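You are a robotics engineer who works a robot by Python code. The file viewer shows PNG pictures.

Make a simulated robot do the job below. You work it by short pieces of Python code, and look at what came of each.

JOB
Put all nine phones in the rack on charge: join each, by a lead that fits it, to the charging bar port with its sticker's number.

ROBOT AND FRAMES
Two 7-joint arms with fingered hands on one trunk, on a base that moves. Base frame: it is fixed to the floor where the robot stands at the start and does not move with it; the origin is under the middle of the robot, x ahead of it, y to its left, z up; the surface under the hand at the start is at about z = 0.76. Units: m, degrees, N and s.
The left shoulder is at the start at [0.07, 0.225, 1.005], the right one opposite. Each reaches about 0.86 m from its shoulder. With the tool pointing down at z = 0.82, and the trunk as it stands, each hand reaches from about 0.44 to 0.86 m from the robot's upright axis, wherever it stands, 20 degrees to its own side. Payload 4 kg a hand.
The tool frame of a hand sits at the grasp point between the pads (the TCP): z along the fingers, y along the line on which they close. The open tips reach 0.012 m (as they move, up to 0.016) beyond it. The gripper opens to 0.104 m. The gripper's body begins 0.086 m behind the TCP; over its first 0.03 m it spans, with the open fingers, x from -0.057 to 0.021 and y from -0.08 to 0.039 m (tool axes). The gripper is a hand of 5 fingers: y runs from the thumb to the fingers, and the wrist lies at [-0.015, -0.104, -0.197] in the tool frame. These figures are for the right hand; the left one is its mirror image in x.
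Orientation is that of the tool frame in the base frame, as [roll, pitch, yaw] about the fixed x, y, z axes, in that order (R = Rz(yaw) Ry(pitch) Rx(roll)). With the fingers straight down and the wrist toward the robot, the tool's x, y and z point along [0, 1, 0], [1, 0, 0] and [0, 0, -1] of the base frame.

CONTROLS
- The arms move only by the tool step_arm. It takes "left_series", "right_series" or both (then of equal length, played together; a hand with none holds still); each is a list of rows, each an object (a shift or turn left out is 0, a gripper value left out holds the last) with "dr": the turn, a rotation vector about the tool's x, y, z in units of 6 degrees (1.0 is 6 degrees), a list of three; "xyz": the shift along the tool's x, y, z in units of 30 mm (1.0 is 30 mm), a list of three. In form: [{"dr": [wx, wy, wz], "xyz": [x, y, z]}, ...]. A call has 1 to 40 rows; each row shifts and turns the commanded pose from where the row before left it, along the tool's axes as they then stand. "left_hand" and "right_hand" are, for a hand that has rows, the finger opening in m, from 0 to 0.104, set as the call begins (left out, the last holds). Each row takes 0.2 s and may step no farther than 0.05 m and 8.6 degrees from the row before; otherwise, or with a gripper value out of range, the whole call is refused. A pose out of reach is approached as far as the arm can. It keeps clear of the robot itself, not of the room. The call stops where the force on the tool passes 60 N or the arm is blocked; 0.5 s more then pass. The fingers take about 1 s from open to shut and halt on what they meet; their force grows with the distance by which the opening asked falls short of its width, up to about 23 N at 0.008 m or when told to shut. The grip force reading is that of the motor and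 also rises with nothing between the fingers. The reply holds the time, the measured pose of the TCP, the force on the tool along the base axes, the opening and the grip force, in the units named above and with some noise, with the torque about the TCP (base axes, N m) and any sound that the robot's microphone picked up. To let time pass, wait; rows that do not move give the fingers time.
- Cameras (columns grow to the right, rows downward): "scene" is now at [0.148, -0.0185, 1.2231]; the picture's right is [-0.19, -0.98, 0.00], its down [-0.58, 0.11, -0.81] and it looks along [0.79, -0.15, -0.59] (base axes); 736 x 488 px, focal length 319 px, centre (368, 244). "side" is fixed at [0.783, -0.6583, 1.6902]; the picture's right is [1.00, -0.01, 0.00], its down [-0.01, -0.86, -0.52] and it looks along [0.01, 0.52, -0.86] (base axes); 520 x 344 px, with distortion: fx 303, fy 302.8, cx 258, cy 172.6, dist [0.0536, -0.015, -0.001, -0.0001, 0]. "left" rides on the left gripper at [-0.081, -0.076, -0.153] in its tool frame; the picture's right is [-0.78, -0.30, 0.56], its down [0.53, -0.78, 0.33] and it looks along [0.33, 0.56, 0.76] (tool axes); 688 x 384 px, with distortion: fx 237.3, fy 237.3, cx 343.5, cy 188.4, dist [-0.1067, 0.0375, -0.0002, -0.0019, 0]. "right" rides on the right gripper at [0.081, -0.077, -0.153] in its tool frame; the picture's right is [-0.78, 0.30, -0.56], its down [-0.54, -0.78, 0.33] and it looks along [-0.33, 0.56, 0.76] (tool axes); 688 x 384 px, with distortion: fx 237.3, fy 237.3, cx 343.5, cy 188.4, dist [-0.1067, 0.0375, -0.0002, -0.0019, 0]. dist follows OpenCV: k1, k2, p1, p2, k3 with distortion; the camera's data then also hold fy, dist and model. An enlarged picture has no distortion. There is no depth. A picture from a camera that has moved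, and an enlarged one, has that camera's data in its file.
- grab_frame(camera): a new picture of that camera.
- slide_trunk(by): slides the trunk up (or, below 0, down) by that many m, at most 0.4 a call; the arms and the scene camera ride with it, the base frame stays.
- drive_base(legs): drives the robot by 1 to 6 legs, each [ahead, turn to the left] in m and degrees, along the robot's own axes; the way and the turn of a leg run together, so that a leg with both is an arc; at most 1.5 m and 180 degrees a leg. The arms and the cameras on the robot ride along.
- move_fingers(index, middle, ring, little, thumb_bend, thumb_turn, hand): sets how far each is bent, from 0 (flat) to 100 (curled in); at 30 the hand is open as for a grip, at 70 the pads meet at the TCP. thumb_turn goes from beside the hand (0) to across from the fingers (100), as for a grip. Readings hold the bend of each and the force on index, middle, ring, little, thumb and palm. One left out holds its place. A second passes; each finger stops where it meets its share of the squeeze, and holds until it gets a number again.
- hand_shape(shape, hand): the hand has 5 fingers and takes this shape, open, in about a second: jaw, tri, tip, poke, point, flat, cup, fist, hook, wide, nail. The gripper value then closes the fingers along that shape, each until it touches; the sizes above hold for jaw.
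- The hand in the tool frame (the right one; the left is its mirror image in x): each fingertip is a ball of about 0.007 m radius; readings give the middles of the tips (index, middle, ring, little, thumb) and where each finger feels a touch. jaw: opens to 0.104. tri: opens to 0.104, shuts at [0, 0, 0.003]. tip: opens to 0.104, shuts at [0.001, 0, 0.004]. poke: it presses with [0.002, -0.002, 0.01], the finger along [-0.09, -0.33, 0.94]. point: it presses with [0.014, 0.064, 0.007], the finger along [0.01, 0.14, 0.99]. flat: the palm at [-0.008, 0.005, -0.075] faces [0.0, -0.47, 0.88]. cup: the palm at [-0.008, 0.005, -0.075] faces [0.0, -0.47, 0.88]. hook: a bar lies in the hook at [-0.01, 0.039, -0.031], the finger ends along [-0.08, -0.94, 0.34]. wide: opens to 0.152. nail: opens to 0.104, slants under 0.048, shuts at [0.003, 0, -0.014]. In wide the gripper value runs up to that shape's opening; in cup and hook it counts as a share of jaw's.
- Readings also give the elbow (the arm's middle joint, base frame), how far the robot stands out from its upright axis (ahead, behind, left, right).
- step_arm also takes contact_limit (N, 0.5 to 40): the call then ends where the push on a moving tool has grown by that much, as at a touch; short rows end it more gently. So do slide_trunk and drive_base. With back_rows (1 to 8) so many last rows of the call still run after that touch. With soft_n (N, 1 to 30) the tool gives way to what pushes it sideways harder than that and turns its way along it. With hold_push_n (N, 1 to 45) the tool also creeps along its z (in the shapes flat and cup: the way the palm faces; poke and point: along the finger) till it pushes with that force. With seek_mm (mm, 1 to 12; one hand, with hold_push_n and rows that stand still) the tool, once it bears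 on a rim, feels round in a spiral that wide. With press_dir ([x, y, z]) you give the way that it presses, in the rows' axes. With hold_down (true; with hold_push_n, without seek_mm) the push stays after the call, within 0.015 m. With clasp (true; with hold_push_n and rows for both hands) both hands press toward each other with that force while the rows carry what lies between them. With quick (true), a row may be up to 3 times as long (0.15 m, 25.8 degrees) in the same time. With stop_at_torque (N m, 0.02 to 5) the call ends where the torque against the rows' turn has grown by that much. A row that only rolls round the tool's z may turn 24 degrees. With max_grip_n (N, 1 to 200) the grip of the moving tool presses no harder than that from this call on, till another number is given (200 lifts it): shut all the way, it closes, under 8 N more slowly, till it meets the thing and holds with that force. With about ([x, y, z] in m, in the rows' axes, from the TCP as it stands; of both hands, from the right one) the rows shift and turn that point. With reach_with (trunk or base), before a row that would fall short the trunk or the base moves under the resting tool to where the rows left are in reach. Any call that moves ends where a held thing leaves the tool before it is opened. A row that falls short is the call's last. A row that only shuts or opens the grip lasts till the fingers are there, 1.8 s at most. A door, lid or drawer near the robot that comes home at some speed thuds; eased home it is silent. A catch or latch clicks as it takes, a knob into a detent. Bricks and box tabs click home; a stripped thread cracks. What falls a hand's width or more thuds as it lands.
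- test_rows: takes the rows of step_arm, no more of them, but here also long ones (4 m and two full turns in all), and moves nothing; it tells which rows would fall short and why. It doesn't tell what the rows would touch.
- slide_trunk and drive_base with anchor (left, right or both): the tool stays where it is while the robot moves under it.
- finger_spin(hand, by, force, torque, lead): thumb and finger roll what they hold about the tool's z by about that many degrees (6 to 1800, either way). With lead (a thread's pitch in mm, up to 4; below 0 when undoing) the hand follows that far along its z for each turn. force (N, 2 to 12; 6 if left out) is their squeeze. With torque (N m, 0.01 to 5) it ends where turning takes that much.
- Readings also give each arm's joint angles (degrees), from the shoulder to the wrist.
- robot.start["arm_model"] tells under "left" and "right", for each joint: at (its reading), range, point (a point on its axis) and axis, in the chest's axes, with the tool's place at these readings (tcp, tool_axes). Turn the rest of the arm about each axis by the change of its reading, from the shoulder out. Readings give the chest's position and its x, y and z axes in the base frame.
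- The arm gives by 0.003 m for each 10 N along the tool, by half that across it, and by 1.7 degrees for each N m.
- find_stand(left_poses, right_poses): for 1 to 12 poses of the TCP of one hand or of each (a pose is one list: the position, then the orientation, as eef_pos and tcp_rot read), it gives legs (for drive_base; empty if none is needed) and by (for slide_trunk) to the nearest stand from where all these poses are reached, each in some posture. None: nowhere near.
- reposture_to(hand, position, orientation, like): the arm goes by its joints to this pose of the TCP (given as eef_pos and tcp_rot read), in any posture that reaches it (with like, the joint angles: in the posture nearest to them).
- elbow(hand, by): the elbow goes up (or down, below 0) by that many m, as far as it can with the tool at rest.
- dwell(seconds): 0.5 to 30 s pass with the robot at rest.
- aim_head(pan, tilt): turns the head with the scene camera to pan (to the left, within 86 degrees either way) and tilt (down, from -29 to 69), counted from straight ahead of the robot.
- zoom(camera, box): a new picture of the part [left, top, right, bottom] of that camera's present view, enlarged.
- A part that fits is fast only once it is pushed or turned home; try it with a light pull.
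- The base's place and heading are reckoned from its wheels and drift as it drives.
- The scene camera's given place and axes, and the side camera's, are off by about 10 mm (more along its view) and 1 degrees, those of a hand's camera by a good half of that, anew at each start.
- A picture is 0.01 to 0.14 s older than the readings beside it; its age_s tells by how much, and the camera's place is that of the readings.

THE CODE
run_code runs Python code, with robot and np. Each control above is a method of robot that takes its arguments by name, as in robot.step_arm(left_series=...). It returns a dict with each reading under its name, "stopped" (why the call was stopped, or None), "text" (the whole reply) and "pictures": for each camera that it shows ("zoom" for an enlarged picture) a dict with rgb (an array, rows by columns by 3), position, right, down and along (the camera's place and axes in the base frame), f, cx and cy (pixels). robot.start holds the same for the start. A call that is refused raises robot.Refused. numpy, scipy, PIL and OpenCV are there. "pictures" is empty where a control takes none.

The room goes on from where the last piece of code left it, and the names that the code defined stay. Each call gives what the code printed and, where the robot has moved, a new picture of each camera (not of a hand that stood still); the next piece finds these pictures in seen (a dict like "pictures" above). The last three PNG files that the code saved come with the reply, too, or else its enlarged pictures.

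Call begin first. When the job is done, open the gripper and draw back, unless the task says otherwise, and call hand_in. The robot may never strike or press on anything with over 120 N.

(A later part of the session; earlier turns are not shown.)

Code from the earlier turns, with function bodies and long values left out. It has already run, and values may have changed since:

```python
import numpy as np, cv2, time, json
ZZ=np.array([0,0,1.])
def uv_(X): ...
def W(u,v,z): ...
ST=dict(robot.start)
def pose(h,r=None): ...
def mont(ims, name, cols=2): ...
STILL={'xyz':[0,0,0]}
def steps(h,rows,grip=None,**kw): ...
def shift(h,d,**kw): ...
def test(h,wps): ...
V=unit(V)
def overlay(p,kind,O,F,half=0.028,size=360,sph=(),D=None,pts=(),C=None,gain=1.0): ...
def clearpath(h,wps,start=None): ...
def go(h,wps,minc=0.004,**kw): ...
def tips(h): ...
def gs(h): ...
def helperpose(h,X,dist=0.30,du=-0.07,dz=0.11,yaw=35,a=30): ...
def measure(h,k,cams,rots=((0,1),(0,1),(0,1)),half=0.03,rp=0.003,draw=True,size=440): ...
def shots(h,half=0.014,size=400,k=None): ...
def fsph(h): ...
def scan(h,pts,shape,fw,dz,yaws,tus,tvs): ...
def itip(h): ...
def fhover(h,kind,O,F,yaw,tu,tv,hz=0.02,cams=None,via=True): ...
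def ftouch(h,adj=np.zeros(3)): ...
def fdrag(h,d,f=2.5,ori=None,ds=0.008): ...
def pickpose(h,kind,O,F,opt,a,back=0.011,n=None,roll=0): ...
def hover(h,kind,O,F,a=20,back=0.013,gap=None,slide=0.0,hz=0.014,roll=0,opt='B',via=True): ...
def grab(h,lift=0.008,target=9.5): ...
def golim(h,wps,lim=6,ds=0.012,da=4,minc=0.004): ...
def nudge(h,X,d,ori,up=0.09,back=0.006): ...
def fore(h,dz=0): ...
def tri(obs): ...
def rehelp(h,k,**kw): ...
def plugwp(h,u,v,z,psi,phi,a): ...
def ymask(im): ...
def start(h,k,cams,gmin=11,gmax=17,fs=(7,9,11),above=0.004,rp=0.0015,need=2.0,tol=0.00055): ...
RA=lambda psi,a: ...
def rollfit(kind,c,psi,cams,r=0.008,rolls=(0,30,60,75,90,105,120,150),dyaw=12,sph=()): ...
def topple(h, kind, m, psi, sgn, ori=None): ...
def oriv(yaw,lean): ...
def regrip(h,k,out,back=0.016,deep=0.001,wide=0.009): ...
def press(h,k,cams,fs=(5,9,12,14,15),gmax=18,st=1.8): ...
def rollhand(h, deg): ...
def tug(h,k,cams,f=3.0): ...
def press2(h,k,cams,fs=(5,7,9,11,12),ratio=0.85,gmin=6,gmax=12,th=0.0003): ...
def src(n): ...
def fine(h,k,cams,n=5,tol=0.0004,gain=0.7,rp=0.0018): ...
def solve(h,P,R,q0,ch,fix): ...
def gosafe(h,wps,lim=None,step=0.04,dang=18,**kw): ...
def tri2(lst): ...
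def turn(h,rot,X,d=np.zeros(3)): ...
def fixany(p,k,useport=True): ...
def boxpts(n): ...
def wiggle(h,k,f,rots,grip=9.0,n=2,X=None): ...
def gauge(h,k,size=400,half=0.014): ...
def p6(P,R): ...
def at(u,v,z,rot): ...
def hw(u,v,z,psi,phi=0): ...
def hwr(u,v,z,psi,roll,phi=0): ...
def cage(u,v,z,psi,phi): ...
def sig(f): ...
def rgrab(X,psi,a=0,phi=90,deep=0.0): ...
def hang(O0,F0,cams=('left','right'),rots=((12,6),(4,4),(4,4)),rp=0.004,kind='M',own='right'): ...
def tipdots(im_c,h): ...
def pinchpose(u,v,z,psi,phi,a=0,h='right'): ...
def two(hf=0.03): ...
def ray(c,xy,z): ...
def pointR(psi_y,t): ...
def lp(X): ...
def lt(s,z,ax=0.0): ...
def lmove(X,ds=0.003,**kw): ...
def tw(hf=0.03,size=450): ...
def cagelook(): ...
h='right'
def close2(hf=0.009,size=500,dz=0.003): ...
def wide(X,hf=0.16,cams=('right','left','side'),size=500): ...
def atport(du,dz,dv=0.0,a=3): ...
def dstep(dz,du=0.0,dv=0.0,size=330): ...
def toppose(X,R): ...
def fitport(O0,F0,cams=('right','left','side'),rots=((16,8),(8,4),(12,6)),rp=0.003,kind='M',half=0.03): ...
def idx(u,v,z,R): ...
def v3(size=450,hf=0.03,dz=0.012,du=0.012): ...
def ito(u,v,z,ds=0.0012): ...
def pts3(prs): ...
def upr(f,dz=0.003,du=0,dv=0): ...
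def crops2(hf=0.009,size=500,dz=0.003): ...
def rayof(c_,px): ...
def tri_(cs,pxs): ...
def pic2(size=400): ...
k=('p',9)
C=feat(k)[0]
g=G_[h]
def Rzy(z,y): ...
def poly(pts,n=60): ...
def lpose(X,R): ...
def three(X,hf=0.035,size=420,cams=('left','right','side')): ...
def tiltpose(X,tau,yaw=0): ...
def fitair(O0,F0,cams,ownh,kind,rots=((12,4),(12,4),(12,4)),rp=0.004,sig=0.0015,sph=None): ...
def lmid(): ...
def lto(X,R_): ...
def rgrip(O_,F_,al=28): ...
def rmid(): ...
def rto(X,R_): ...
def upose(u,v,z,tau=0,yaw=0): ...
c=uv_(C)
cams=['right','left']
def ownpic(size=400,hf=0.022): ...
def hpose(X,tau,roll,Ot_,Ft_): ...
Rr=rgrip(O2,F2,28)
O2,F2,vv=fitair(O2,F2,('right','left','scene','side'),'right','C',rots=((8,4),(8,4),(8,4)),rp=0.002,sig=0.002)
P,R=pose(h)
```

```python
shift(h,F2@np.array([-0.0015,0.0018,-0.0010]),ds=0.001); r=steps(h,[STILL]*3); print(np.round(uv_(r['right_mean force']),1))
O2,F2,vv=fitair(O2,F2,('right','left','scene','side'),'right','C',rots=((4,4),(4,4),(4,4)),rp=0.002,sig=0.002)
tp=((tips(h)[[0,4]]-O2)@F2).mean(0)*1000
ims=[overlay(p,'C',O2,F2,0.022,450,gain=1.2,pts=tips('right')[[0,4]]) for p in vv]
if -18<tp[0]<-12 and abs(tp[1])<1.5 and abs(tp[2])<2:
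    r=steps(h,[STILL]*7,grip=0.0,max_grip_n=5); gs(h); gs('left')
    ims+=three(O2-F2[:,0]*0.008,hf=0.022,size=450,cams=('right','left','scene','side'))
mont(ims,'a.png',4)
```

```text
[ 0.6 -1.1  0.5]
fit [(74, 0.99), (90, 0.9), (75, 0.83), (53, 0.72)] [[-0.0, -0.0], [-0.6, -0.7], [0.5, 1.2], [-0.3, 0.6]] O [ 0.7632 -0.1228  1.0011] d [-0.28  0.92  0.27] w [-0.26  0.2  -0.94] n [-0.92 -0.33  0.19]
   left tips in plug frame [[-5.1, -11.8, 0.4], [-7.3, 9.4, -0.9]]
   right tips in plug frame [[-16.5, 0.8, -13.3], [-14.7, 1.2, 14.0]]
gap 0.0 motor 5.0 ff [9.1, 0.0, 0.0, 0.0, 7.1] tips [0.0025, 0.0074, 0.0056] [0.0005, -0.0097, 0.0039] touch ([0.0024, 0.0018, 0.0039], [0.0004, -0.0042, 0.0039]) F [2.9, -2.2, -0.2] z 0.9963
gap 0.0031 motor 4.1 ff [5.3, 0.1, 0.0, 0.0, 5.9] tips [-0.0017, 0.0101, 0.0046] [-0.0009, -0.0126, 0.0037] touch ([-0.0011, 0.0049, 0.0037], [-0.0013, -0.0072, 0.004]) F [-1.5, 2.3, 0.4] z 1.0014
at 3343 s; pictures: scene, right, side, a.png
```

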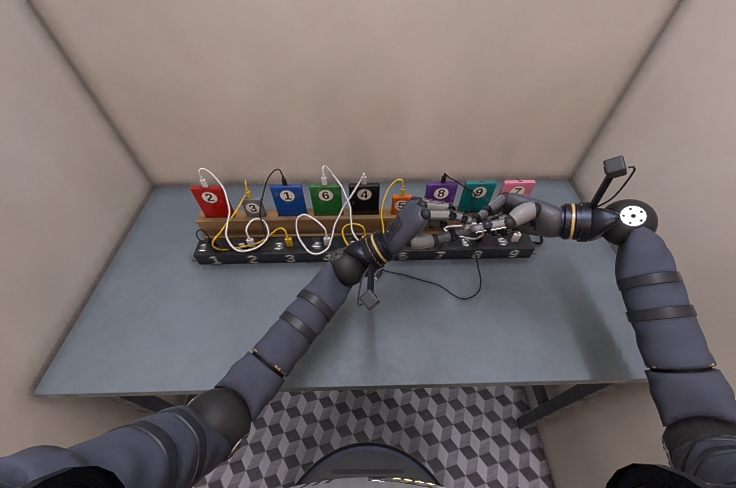

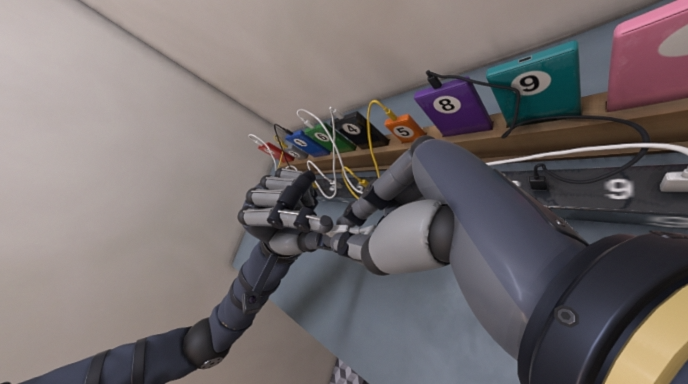

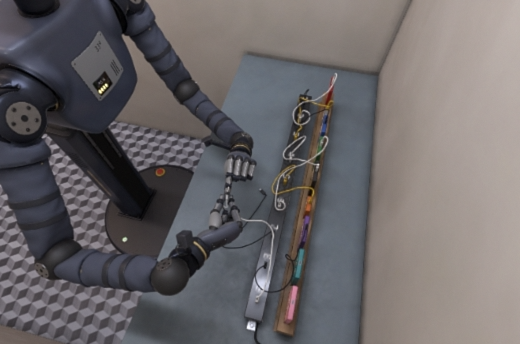

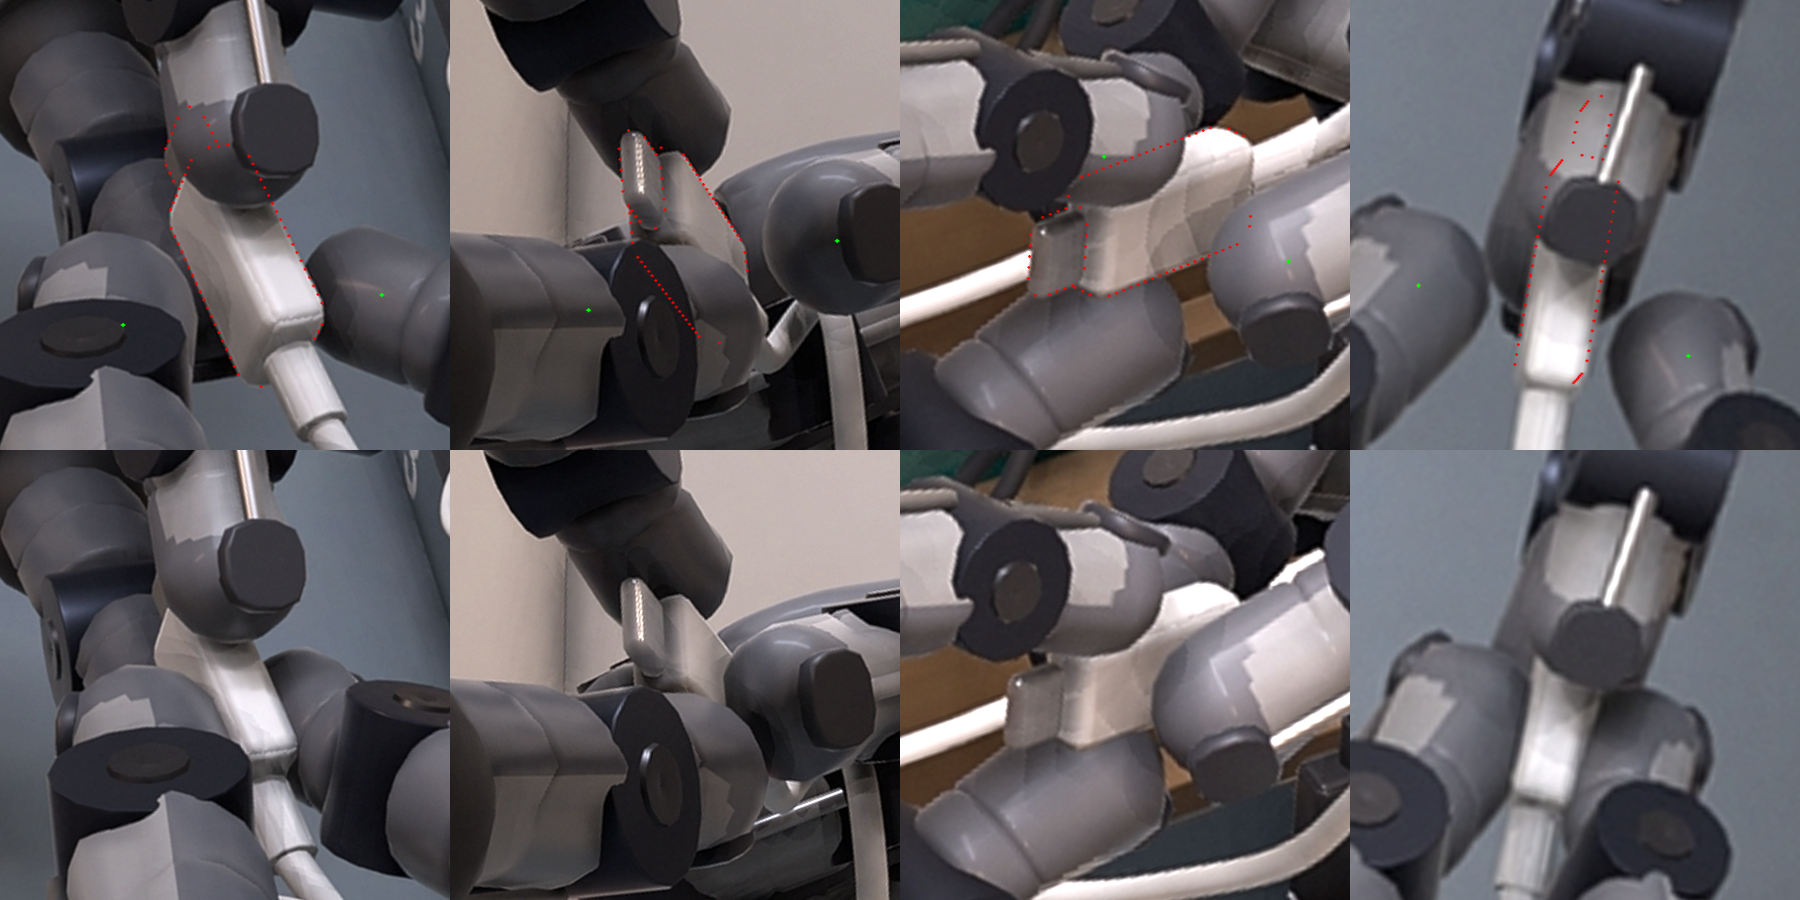

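```python
steps('left',[STILL]*4,grip=0.018); gs(h); shift('left',V*0.012,ds=0.003); shift('left',V*0.035,ds=0.01); gs(h)
O2,F2,vv=fitair(O2,F2,('right','left','scene','side'),'right','C',rots=((12,4),(12,4),(12,4)),rp=0.003,sph=fsph(h),sig=0.002)
P,R=pose(h); g['Ot']=R.T@(O2-P); g['Ft']=R.T@F2; g['off']=np.zeros(3); print(np.round(g['Ft'],2))
mont([overlay(p,'C',O2,F2,0.02,450,gain=1.2,pts=tips('right')[[0,4]]) for p in vv],'a.png',4)
```

```text
gap 0.0 motor 4.8 ff [7.9, 0.0, 0.1, 0.0, 7.7] tips [0.0023, 0.0058, 0.0052] [0.0005, -0.0097, 0.0039] touch ([0.0002, 0.0023, 0.0053], [0.0012, -0.004, 0.0038]) F [0.8, 0.5, -1.1] z 0.9963
gap 0.0 motor 4.5 ff [7.7, 0.0, 0.0, 0.0, 7.6] tips [0.0023, 0.0058, 0.0052] [0.0005, -0.0097, 0.0039] touch ([0.0009, 0.0023, 0.0042], [0.0009, -0.0036, 0.0047]) F [0.4, -0.2, -0.6] z 0.9963
fit [(96, 0.98), (102, 0.91), (112, 1.0), (114, 0.63)] [[-0.0, -0.0], [1.2, -0.3], [0.3, 1.2], [-0.3, -1.0]] O [ 0.7608 -0.1219  1.001 ] d [-0.27  0.93  0.26] w [-0.17  0.22 -0.96] n [-0.95 -0.31  0.1 ]
   left tips in plug frame [[37.6, -7.3, -17.9], [35.2, 26.0, -17.0]]
   right tips in plug frame [[-14.8, 0.3, -8.1], [-15.2, -0.4, 7.5]]
[[ 0.44 -0.88 -0.14]
 [-0.1   0.11 -0.99]
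 [ 0.89  0.45 -0.04]]
at 3348 s; pictures: scene, left, side, a.png
```

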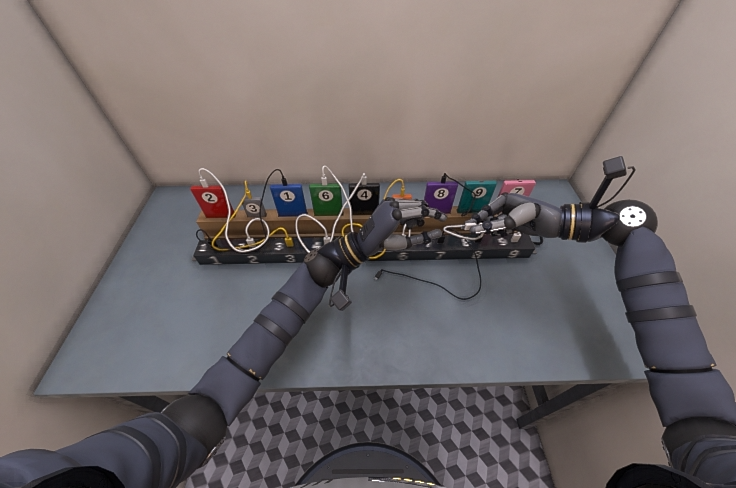

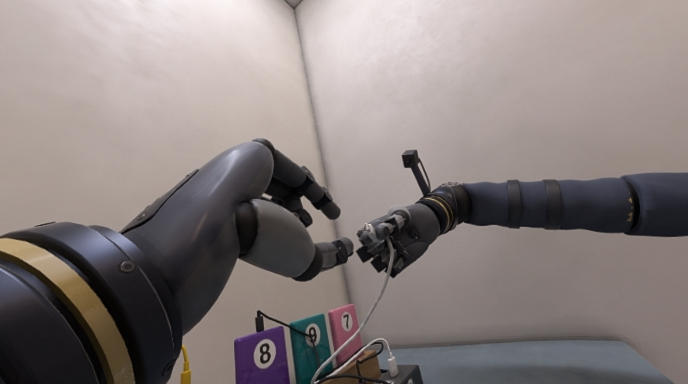

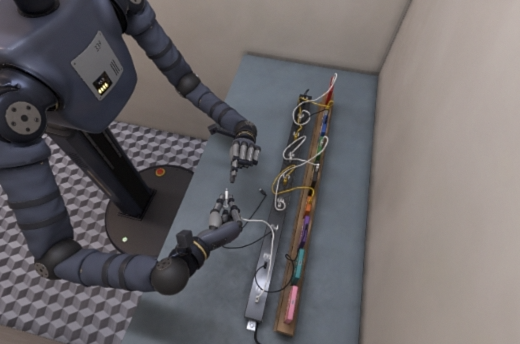

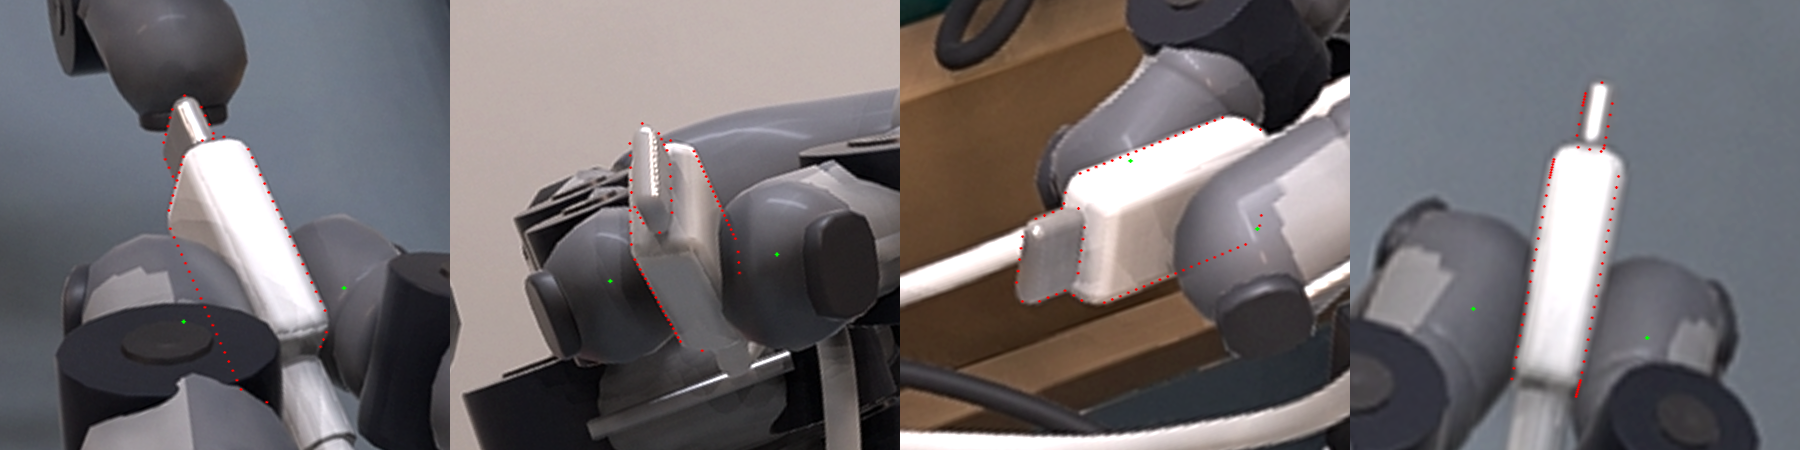

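```python
Ph,Rh=helperpose('left',C,du=-0.04,dz=0.135,dist=0.36,yaw=32)
gosafe('left',[(W(0.80,0.02,1.06),Rzy(W(0.22,-0.94,-0.26),ZZ)),(W(0.90,0.02,1.10),Rh),(Ph+W(-0.03,0,0.02),Rh),(Ph,Rh)])
w_=[upose(0.79,-0.15,0.995,50),upose(0.83,-0.16,0.995,0),upose(0.89,-0.16,1.0),upose(0.96,-0.185,0.99)]
gosafe(h,w_,ds=0.012); gs(h)
mont(wide(W(0.94,-0.21,0.94),0.11,cams=('right','left','scene','side'),size=450),'a.png',4)
```

```text
wp [0.8012 0.0199 1.0606] elbow [0.5074 0.3949 0.941 ] [ 27.  23. -31.  96. 138. -42. -89.] (0.1302, 'forearm0.0', 'table')
wp [0.9007 0.0192 1.0993] elbow [0.6308 0.4158 1.0977] [ 67.  28. -55.  92.  92. -50. -94.] (0.1986, 'forearm0.0', 'wallL')
wp [ 1.0126 -0.0256  1.0657] elbow [0.6686 0.3055 1.1147] [  72.    8.  -51.   52.   99.  -54. -121.] (0.1428, 'cam', 'ph6')
wp [ 1.0423 -0.0245  1.0463] elbow [0.6726 0.2627 1.1307] [  74.    1.  -48.   34.  102.  -57. -133.] (0.1146, 'cam', 'ph6')
wp [ 0.7908 -0.1655  1.0089] elbow [ 0.4781 -0.4139  1.0248] [ 32.  48. -21. 123.  51. -84.  57.] (0.1029, 'forearm0.0', 'wallR')
wp [ 0.8334 -0.1611  1.0162] elbow [ 0.5989 -0.3353  1.0713] [  61.   32.  -58.  113.   18. -115.   45.] (0.1565, 'pip_i', 'ph8')
wp [ 0.892  -0.16    1.0179] elbow [ 0.6178 -0.3161  1.0851] [  65.   28.  -59.   99.   18. -107.   41.] (0.1303, 'pip_i', 'ph8')
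wp [ 0.9617 -0.1857  1.0097] elbow [ 0.6276 -0.3004  1.0966] [ 68.  25. -58.  82.  17. -94.  35.] (0.1133, 'pip_i', 'ph8')
gap 0.0 motor 4.9 ff [7.7, 0.0, 0.0, 0.0, 7.5] tips [0.0023, 0.0058, 0.0052] [0.0005, -0.0097, 0.0039] touch ([0.0005, 0.0007, 0.0054], [0.0002, -0.0052, 0.0032]) F [0.9, -1.3, 0.3] z 1.0097
at 3376 s; pictures: scene, right, left, side, a.png
```

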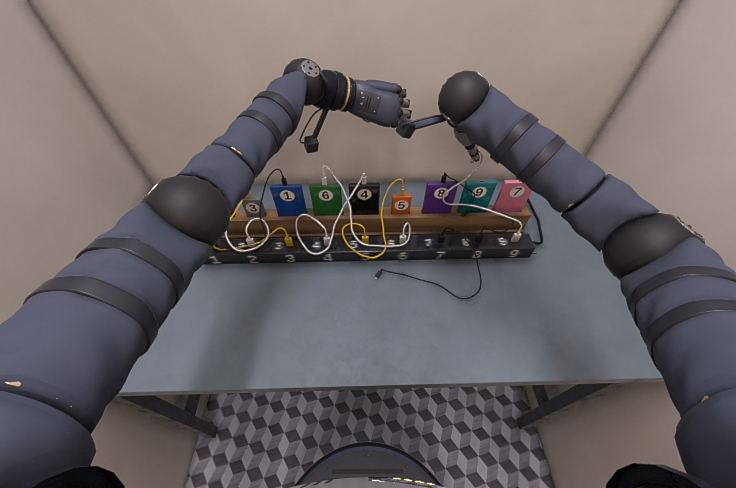

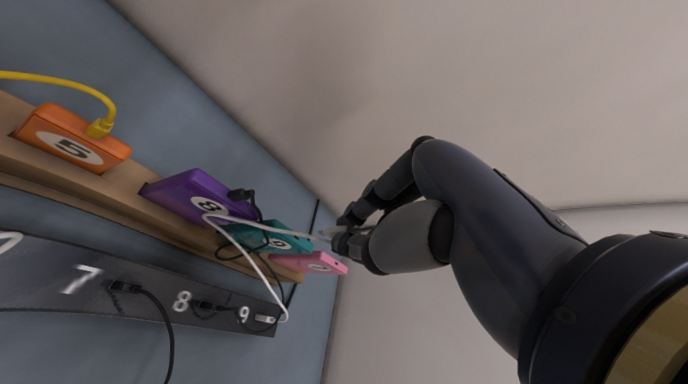

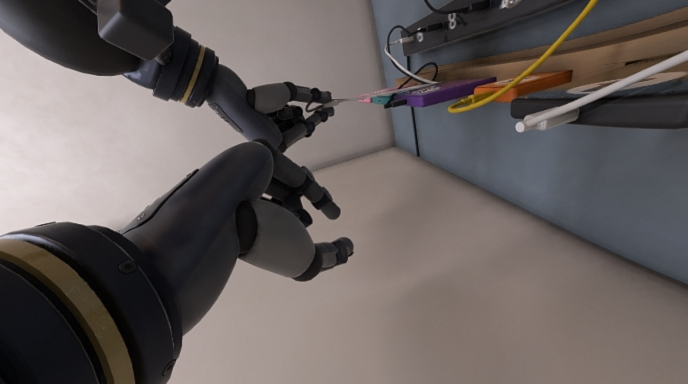

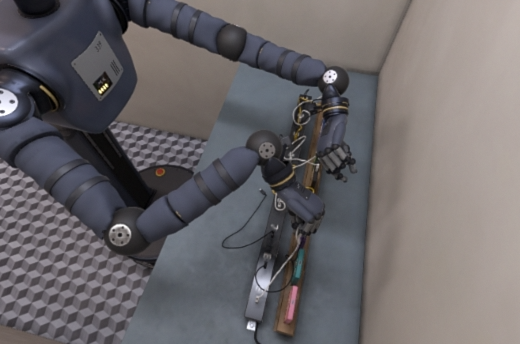

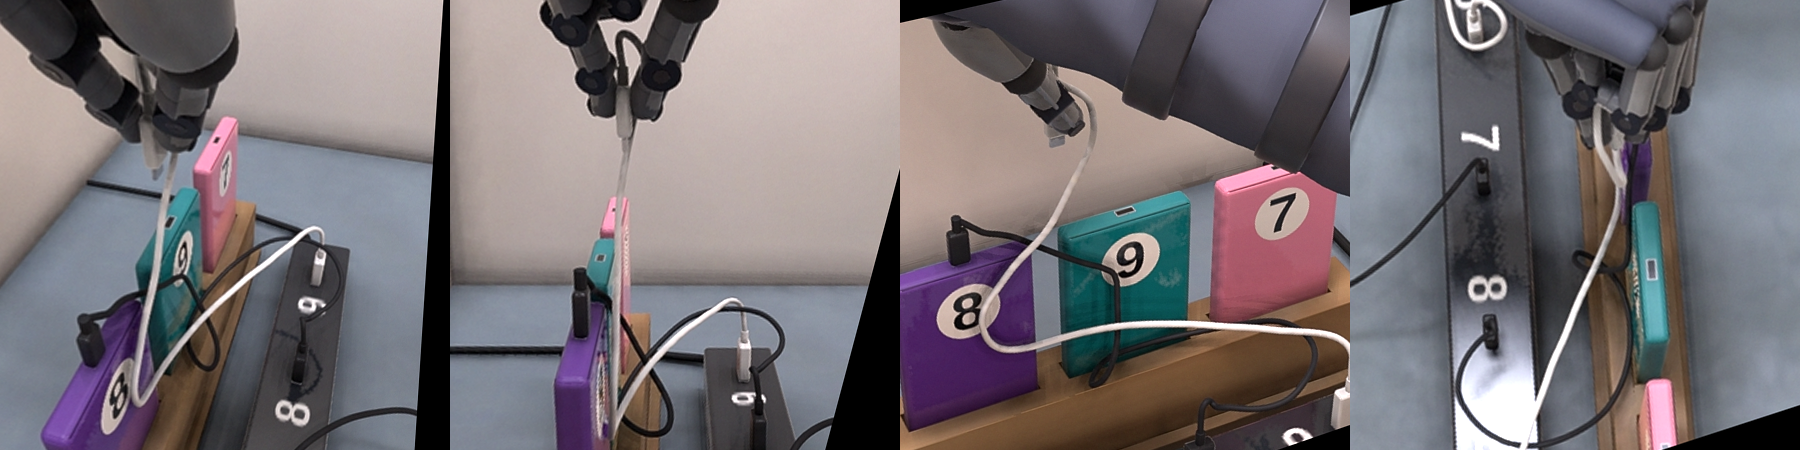

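```python
w_=[upose(0.985,-0.21,0.975,0,-10),upose(1.01,-0.228,0.955,0,-20)]
print(test(h,w_)[:100],clearpath(h,w_))
gosafe(h,w_,ds=0.008); gs(h)
a=wide(W(0.97,-0.22,0.94),0.07,cams=('right','left','scene','side'),size=400)
gosafe(h,[upose(0.9765,-0.228,c[2]+0.0065+0.014)],ds=0.008); gs(h)
mont(a+wide(W(0.97,-0.22,0.94),0.07,cams=('right','left','scene','side'),size=400),'a.png',4)
```

```text
every row is in reach
right fingertips at the last pose, as now bent (base frame): [[0.931, -0.471,  (0.0875, 'dip_m', 'ph9')
wp [ 0.9873 -0.2084  0.9948] elbow [ 0.6406 -0.2775  1.1051] [ 70.  20. -58.  68.  14. -93.  39.] (0.103, 'dip_m', 'ph9')
wp [ 1.013  -0.2273  0.9763] elbow [ 0.6585 -0.2339  1.1133] [ 72.  13. -58.  49.  10. -89.  43.] (0.0873, 'dip_m', 'ph9')
gap 0.0 motor 5.1 ff [7.6, 0.0, 0.1, 0.0, 7.7] tips [0.0023, 0.0058, 0.0052] [0.0005, -0.0097, 0.0039] touch ([0.0008, 0.0029, 0.005], [0.0008, -0.0052, 0.0038]) F [-0.1, -0.2, 0.2] z 0.9763
wp [ 0.978  -0.2263  0.9579] elbow [ 0.6142 -0.3138  1.0804] [ 64.  28. -59.  76.  16. -84.  35.] (0.0654, 'dip_m', 'ph9')
gap 0.0 motor 5.3 ff [7.4, 0.0, 0.1, 0.0, 7.5] tips [0.0023, 0.0058, 0.0052] [0.0005, -0.0097, 0.0039] touch ([0.0003, 0.0028, 0.005], [-0.0005, -0.0054, 0.0048]) F [0.3, -0.2, -0.2] z 0.9579
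at 3381 s; pictures: scene, right, side, a.png
```

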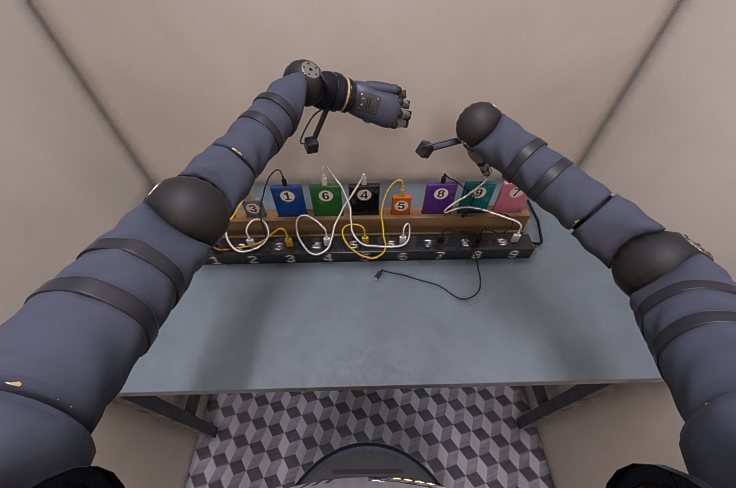

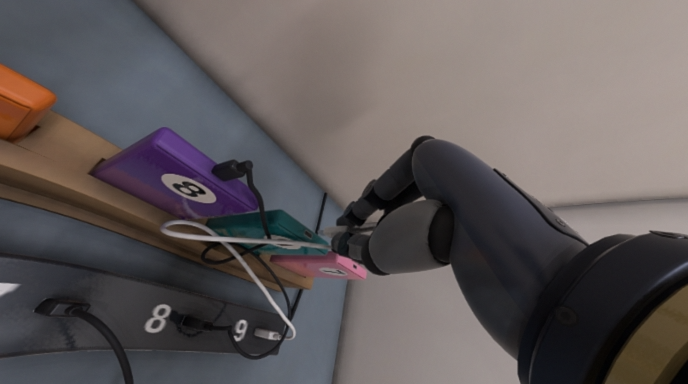

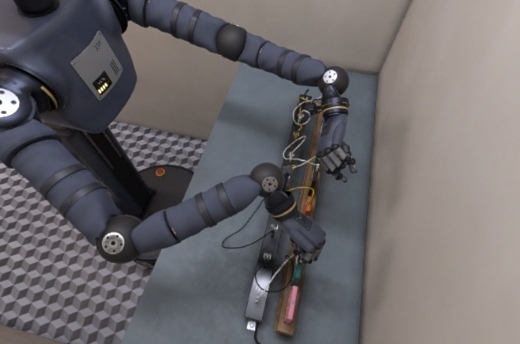

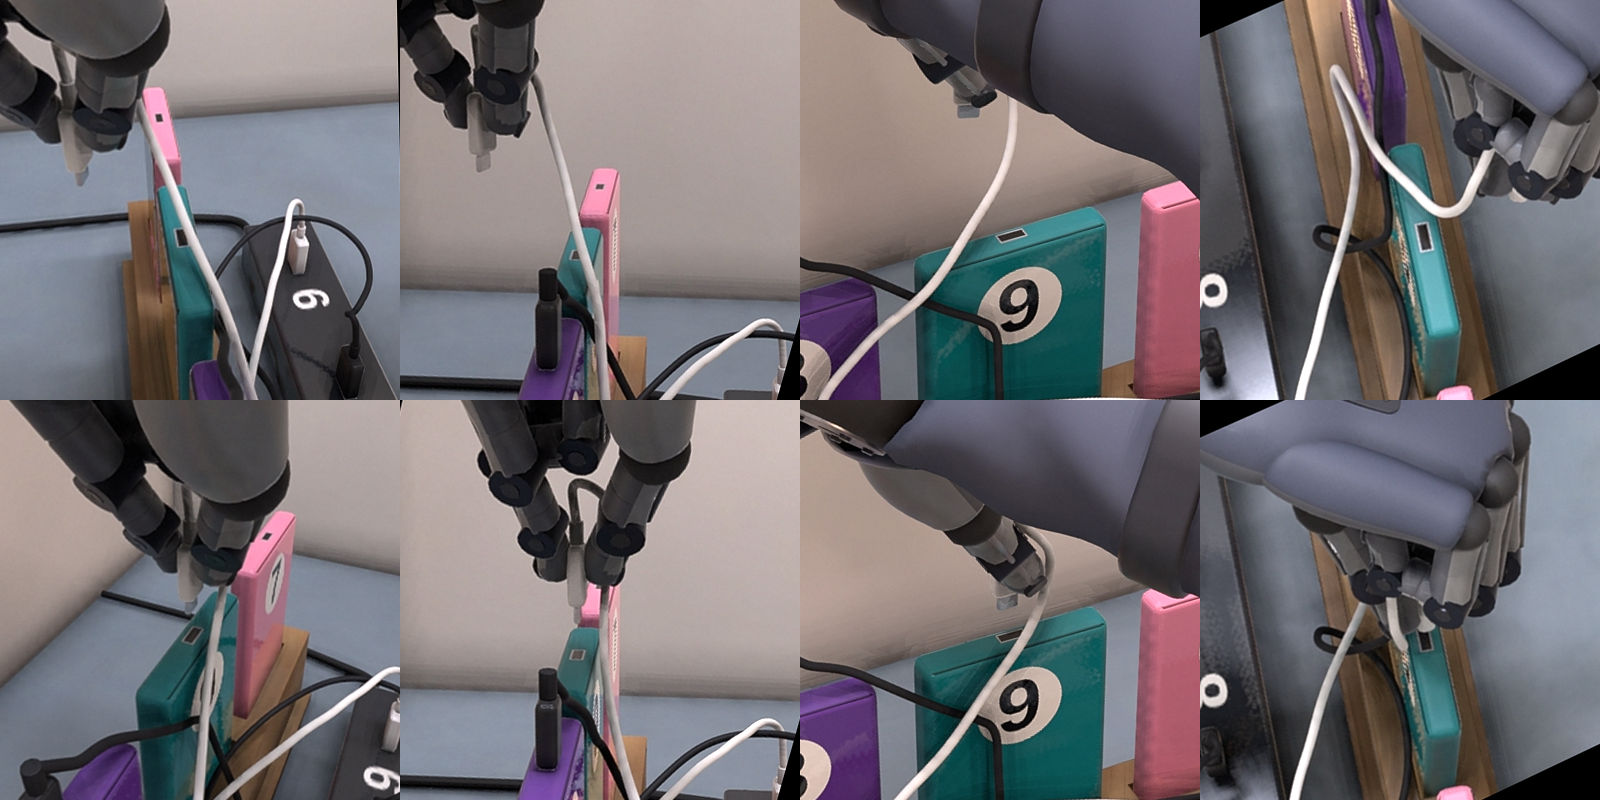

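```python
e,w=measure(h,k,cams,rots=((8,4),(8,4),(8,4)),rp=0.004)
a=shots(h,half=0.018,size=400,k=k)[1::2]
wd=np.degrees(uv_(w))
if np.linalg.norm(wd)<12 and np.hypot(e[0],e[1])<0.006:
    turn(h,tuple(-wd*np.array([1,1,0.85])),g['O']+g['F'][:,0]*0.0065,-e+ZZ*0.0035); steps(h,[STILL]*2)
    e,w=measure(h,k,cams,rots=((4,4),(4,4),(8,4)),rp=0.003); g['z0']=pose(h)[0][2]-e[2]
    a+=shots(h,half=0.014,size=400,k=k)[1::2]+close2(hf=0.011,size=400)+pic2()
mont(a,'a.png',4)
```

```text
tip-port mm [-0.22  1.31 13.29] rot uvz [-0.9  0.1  1.1] [(99, 0.94), (111, 0.89)] [(0.89, [-0.2, 0.1, -0.2]), (0.88, [-2.3, -0.2, -0.2])] S [[-0.0, 0.0], [0.0, 0.0]] pinch [-18.2   1.   -1.6]
tip-port mm [-0.24  0.09  3.35] rot uvz [ 0.7  0.1 -0.7] [(96, 1.0), (105, 0.91)] [(0.68, [-0.5, 0.1, -0.4]), (0.81, [-2.2, -0.2, -0.2])] S [[0.0, -0.0], [0.0, -0.0]] pinch [-17.4  -0.3  -2.4]
at 3383 s; pictures: scene, right, side, a.png
```

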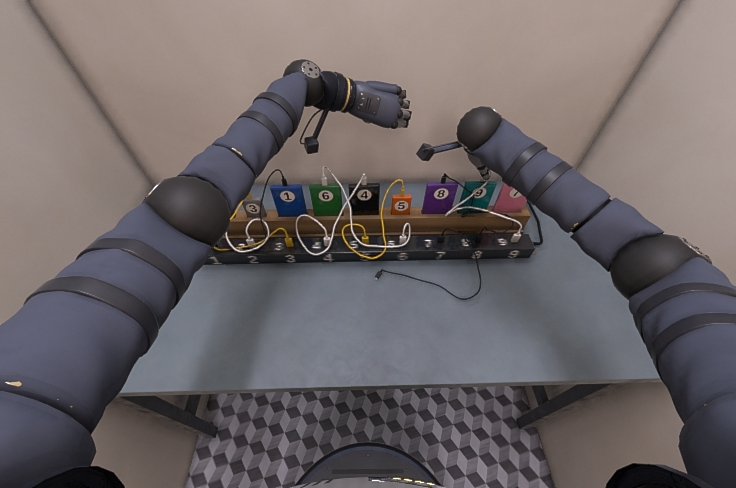

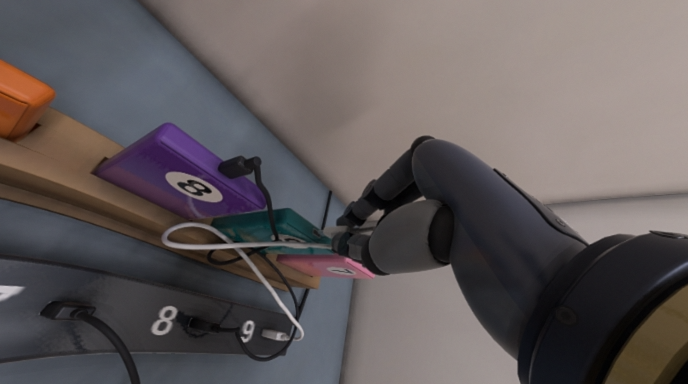

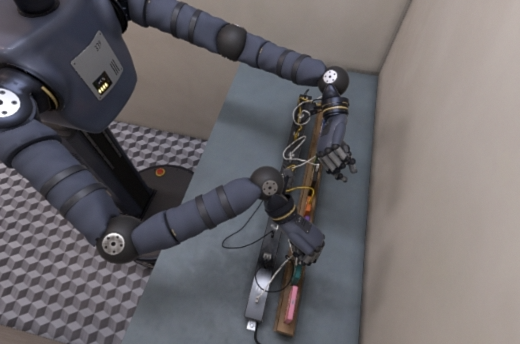

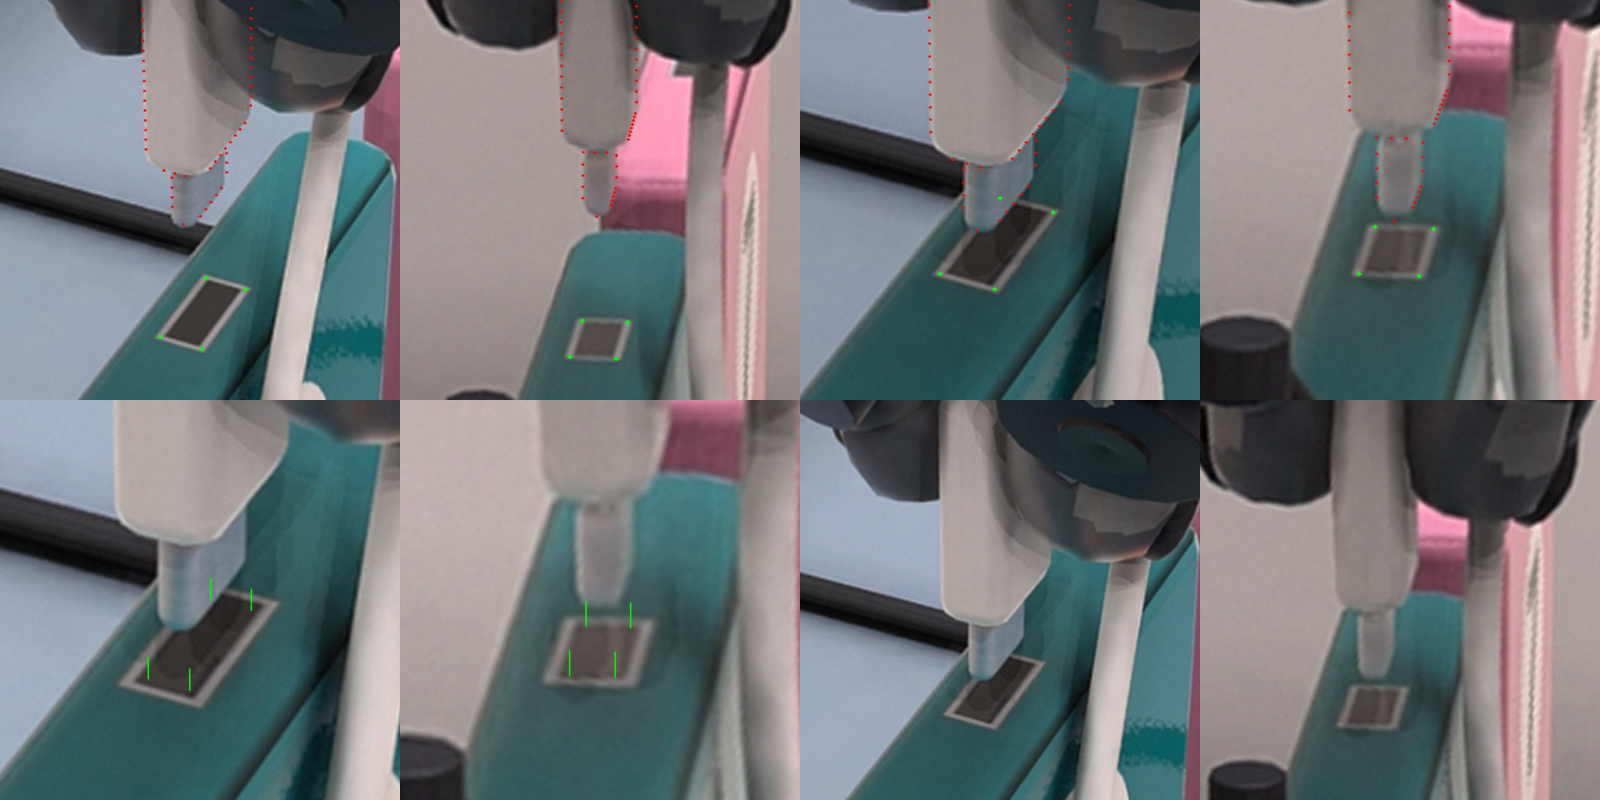

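```python
def lean():
    e,w=measure(h,k,cams,rots=((4,2),(4,2),(0,4)),rp=0.0012,draw=False); ax=uv_(-g['F'][:,0])
    return e,np.array([ax[0],ax[1]]),np.degrees(uv_(w))[2]
def istep(dz,lat=(0,0),pr=True):
    shift(h,W(lat[0],lat[1],-dz),ds=0.0006); r=steps(h,[STILL]*3); Fm=uv_(r['right_mean force'])
    e,ln,yw=lean(); t=np.array(ST['right_fingertips'])[[0,4]]*1000
    print('>> in',round(-e[2]*1000,1),'lean deg u,v',np.round(np.degrees(ln),1),'yaw',round(yw,1),'F',np.round(Fm,1),'tipx',np.round(t[:,0],1),'ff',[ST['right_finger forces'][i] for i in (0,4)],r.get('heard'))
    return e,ln,Fm,r
out=[]
e,ln,Fm,r=istep(0.002,lat=-uv_(e)[:2]*0.6); out+=close2(hf=0.012,size=400,dz=0.005)
if np.hypot(e[0],e[1])<0.0008:
    e,ln,Fm,r=istep(e[2]+0.001,lat=-uv_(e)[:2]*0.6); out+=close2(hf=0.012,size=400,dz=0.005)
    for i in range(2):
        if abs(ln).max()>0.07 or Fm[2]>4: break
        e,ln,Fm,r=istep(0.001,lat=np.clip(-ln*0.021*0.8,-0.0008,0.0008)); out+=close2(hf=0.012,size=400,dz=0.005)
mont(out,'a.png',4)
```

```text
tip-port mm [ 0.22 -0.11  1.7 ] rot uvz [ 0.9  0.1 -0.6] [(100, 1.0), (108, 0.9)] [(0.61, [-1.3, 0.3, -1.1]), (0.76, [-2.3, -0.1, -0.3])] S [[-0.0, 0.0], [-0.0, 0.0]] pinch [-18.2   0.5  -2.3]
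>> in -1.7 lean deg u,v [ 0.1 -0.9] yaw -0.6 F [ 0.2 -0.4  0.1] tipx [2.3 0.5] ff [7.4, 7.5] None
tip-port mm [ 0.07  0.2  -0.34] rot uvz [ 2.   0.  -0.4] [(101, 1.0), (111, 0.9)] [(0.56, [-0.9, -0.2, -0.3]), (0.74, [-2.0, -0.1, -0.3])] S [[-0.0, 0.0], [-0.0, 0.0]] pinch [-17.4   1.   -2.3]
>> in 0.3 lean deg u,v [ 0. -2.] yaw -0.4 F [ 0.6 -0.1  1.8] tipx [ 2.3 -1.4] ff [7.7, 7.5] None
tip-port mm [ 0.07  0.35 -0.69] rot uvz [ 2.1  0.1 -0.2] [(101, 1.0), (110, 0.87)] [(0.56, [-0.8, -0.1, -0.4]), (0.73, [-2.0, -0.1, -0.3])] S [[-0.0, 0.0], [-0.0, 0.0]] pinch [-16.7   0.3  -2.1]
>> in 0.7 lean deg u,v [ 0.1 -2.1] yaw -0.2 F [0.1 0.3 2.3] tipx [ 2.3 -1.4] ff [7.7, 7.7] None
tip-port mm [-0.03  0.61 -0.83] rot uvz [-0.6  0.7  1.4] [(104, 0.98), (114, 0.75)] [(0.54, [0.6, 0.4, -0.2]), (0.72, [-1.7, -0.1, -0.3])] S [[-0.1, 0.0], [-0.0, 0.0]] pinch [-17.8   1.6  -3.2]
>> in 0.8 lean deg u,v [0.7 0.6] yaw 1.4 F [ 0.3 -0.9  3.1] tipx [ 2.3 -1.4] ff [7.7, 7.6] None
at 3389 s; pictures: scene, right, side, a.png
```

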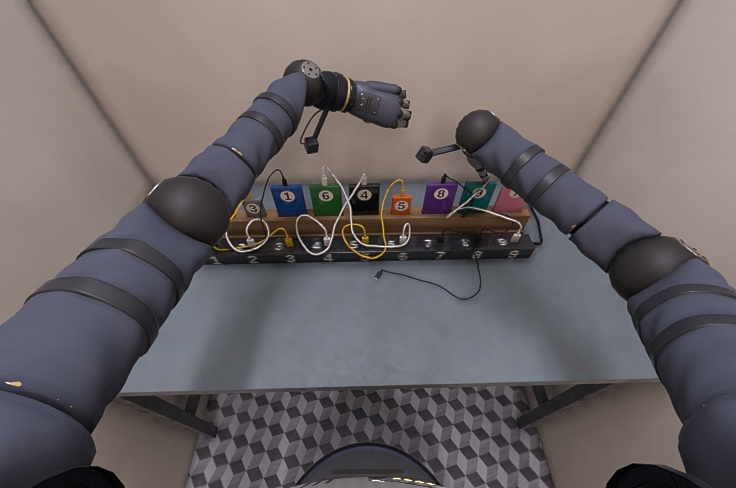

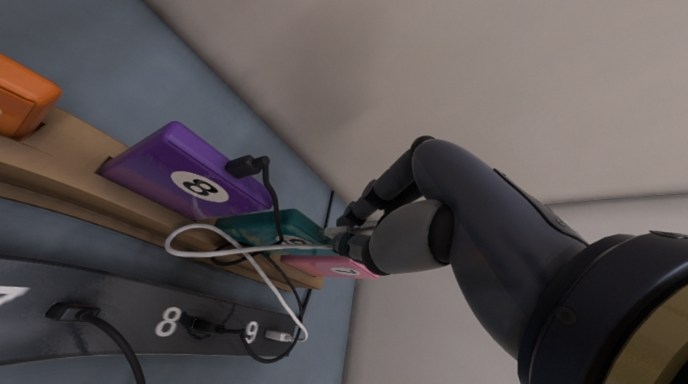

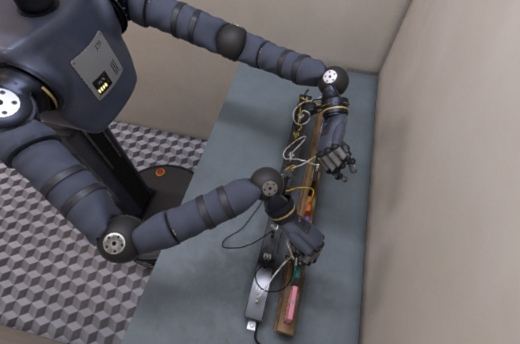

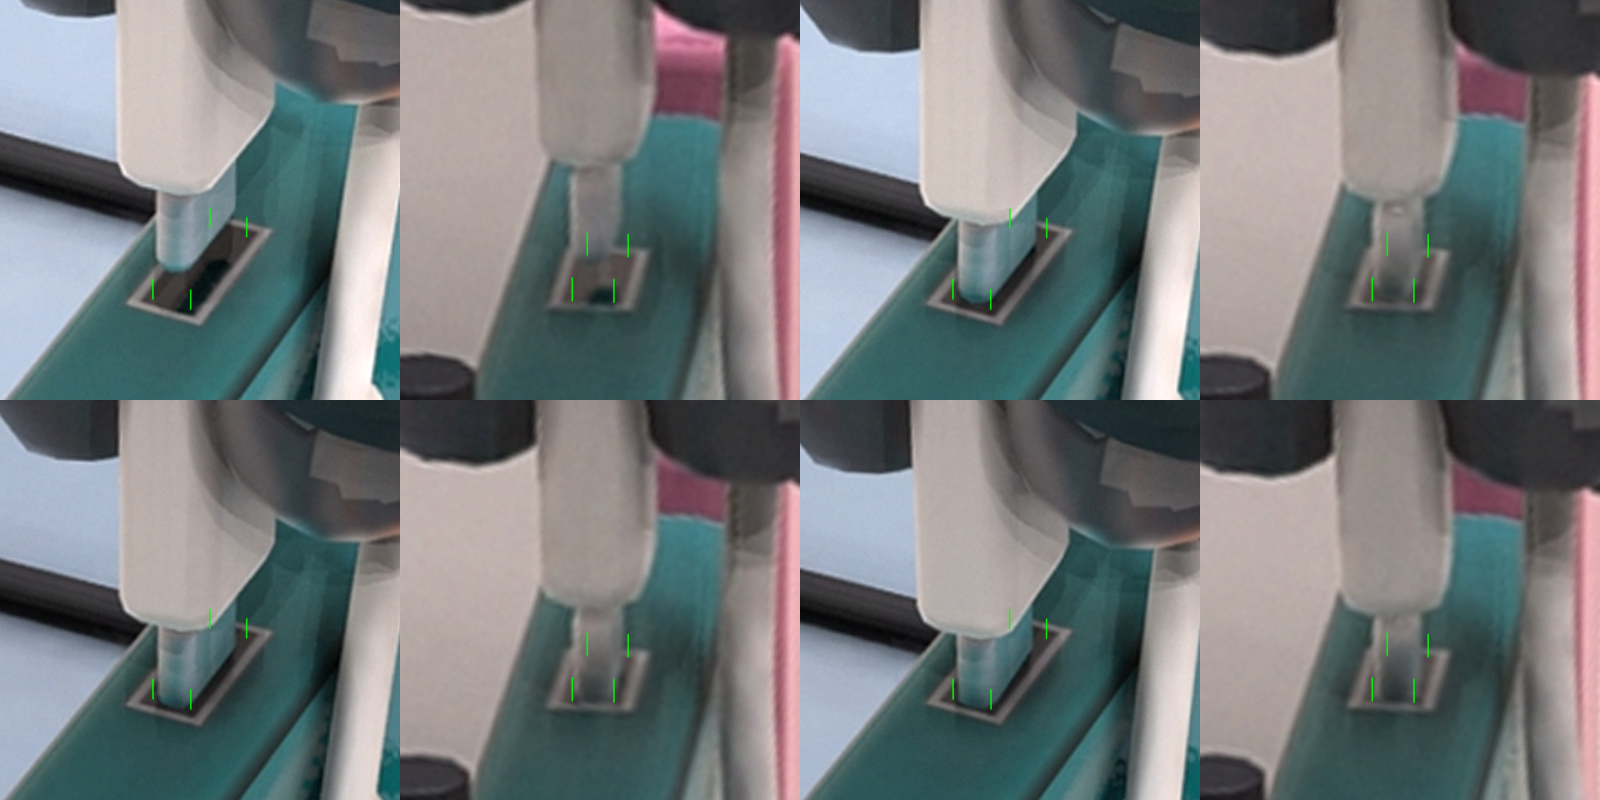

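```python
def irun(n,dz=0.0012,fmax=7.5,inmax=9,every=1):
    global e,ln,Fm,r
    out=[]
    for i in range(n):
        e,ln,Fm,r=istep(dz,lat=np.clip(-ln*0.021*0.8,-0.0009,0.0009))
        if i%every==every-1: out+=close2(hf=0.012,size=300,dz=0.005)
        t=np.array(ST['right_fingertips'])[[0,4],0]*1000
        if r.get('heard')=='snap' or abs(ln).max()>0.075 or Fm[2]>fmax or t[0]-t[1]>6 or -e[2]*1000>inmax: break
    return out
out=irun(6,fmax=6.5)
mont(out,'a.png',6)
```

```text
tip-port mm [ 0.41 -0.35 -1.94] rot uvz [-1.7  0.   0. ] [(96, 0.97), (105, 0.8)] [(0.55, [0.1, -0.1, 0.2]), (0.72, [-1.5, -0.1, -0.3])] S [[-0.2, 0.1], [-0.0, 0.0]] pinch [-17.4   0.5  -1.7]
>> in 1.9 lean deg u,v [0.  1.7] yaw 0.0 F [ 0.1 -0.4  3.7] tipx [ 2.3 -1.4] ff [7.7, 7.6] None
tip-port mm [ 0.03 -0.03 -1.63] rot uvz [1.9 1.9 2.2] [(100, 0.99), (114, 0.74)] [(0.55, [-0.0, 0.6, -0.7]), (0.68, [-1.4, 0.1, -0.8])] S [[-0.1, 0.1], [-0.0, 0.0]] pinch [-15.6  -0.7  -2.8]
>> in 1.6 lean deg u,v [ 1.9 -1.9] yaw 2.2 F [ 0.  -0.4  5.2] tipx [ 2.3 -2.2] ff [7.8, 7.6] None
tip-port mm [ 0.4   0.47 -1.16] rot uvz [-4.6 -2.   1.8] [(96, 0.89), (109, 0.73)] [(0.54, [0.9, -0.2, 0.8]), (0.68, [-0.6, 0.2, -0.7])] S [[-0.0, 0.1], [-0.0, 0.0]] pinch [-16.5   2.7  -3. ]
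>> in 1.2 lean deg u,v [-2.1  4.5] yaw 1.8 F [ 0.4 -0.9  6.8] tipx [ 2.3 -2.2] ff [7.7, 7.9] None
at 3394 s; pictures: scene, side, a.png
```

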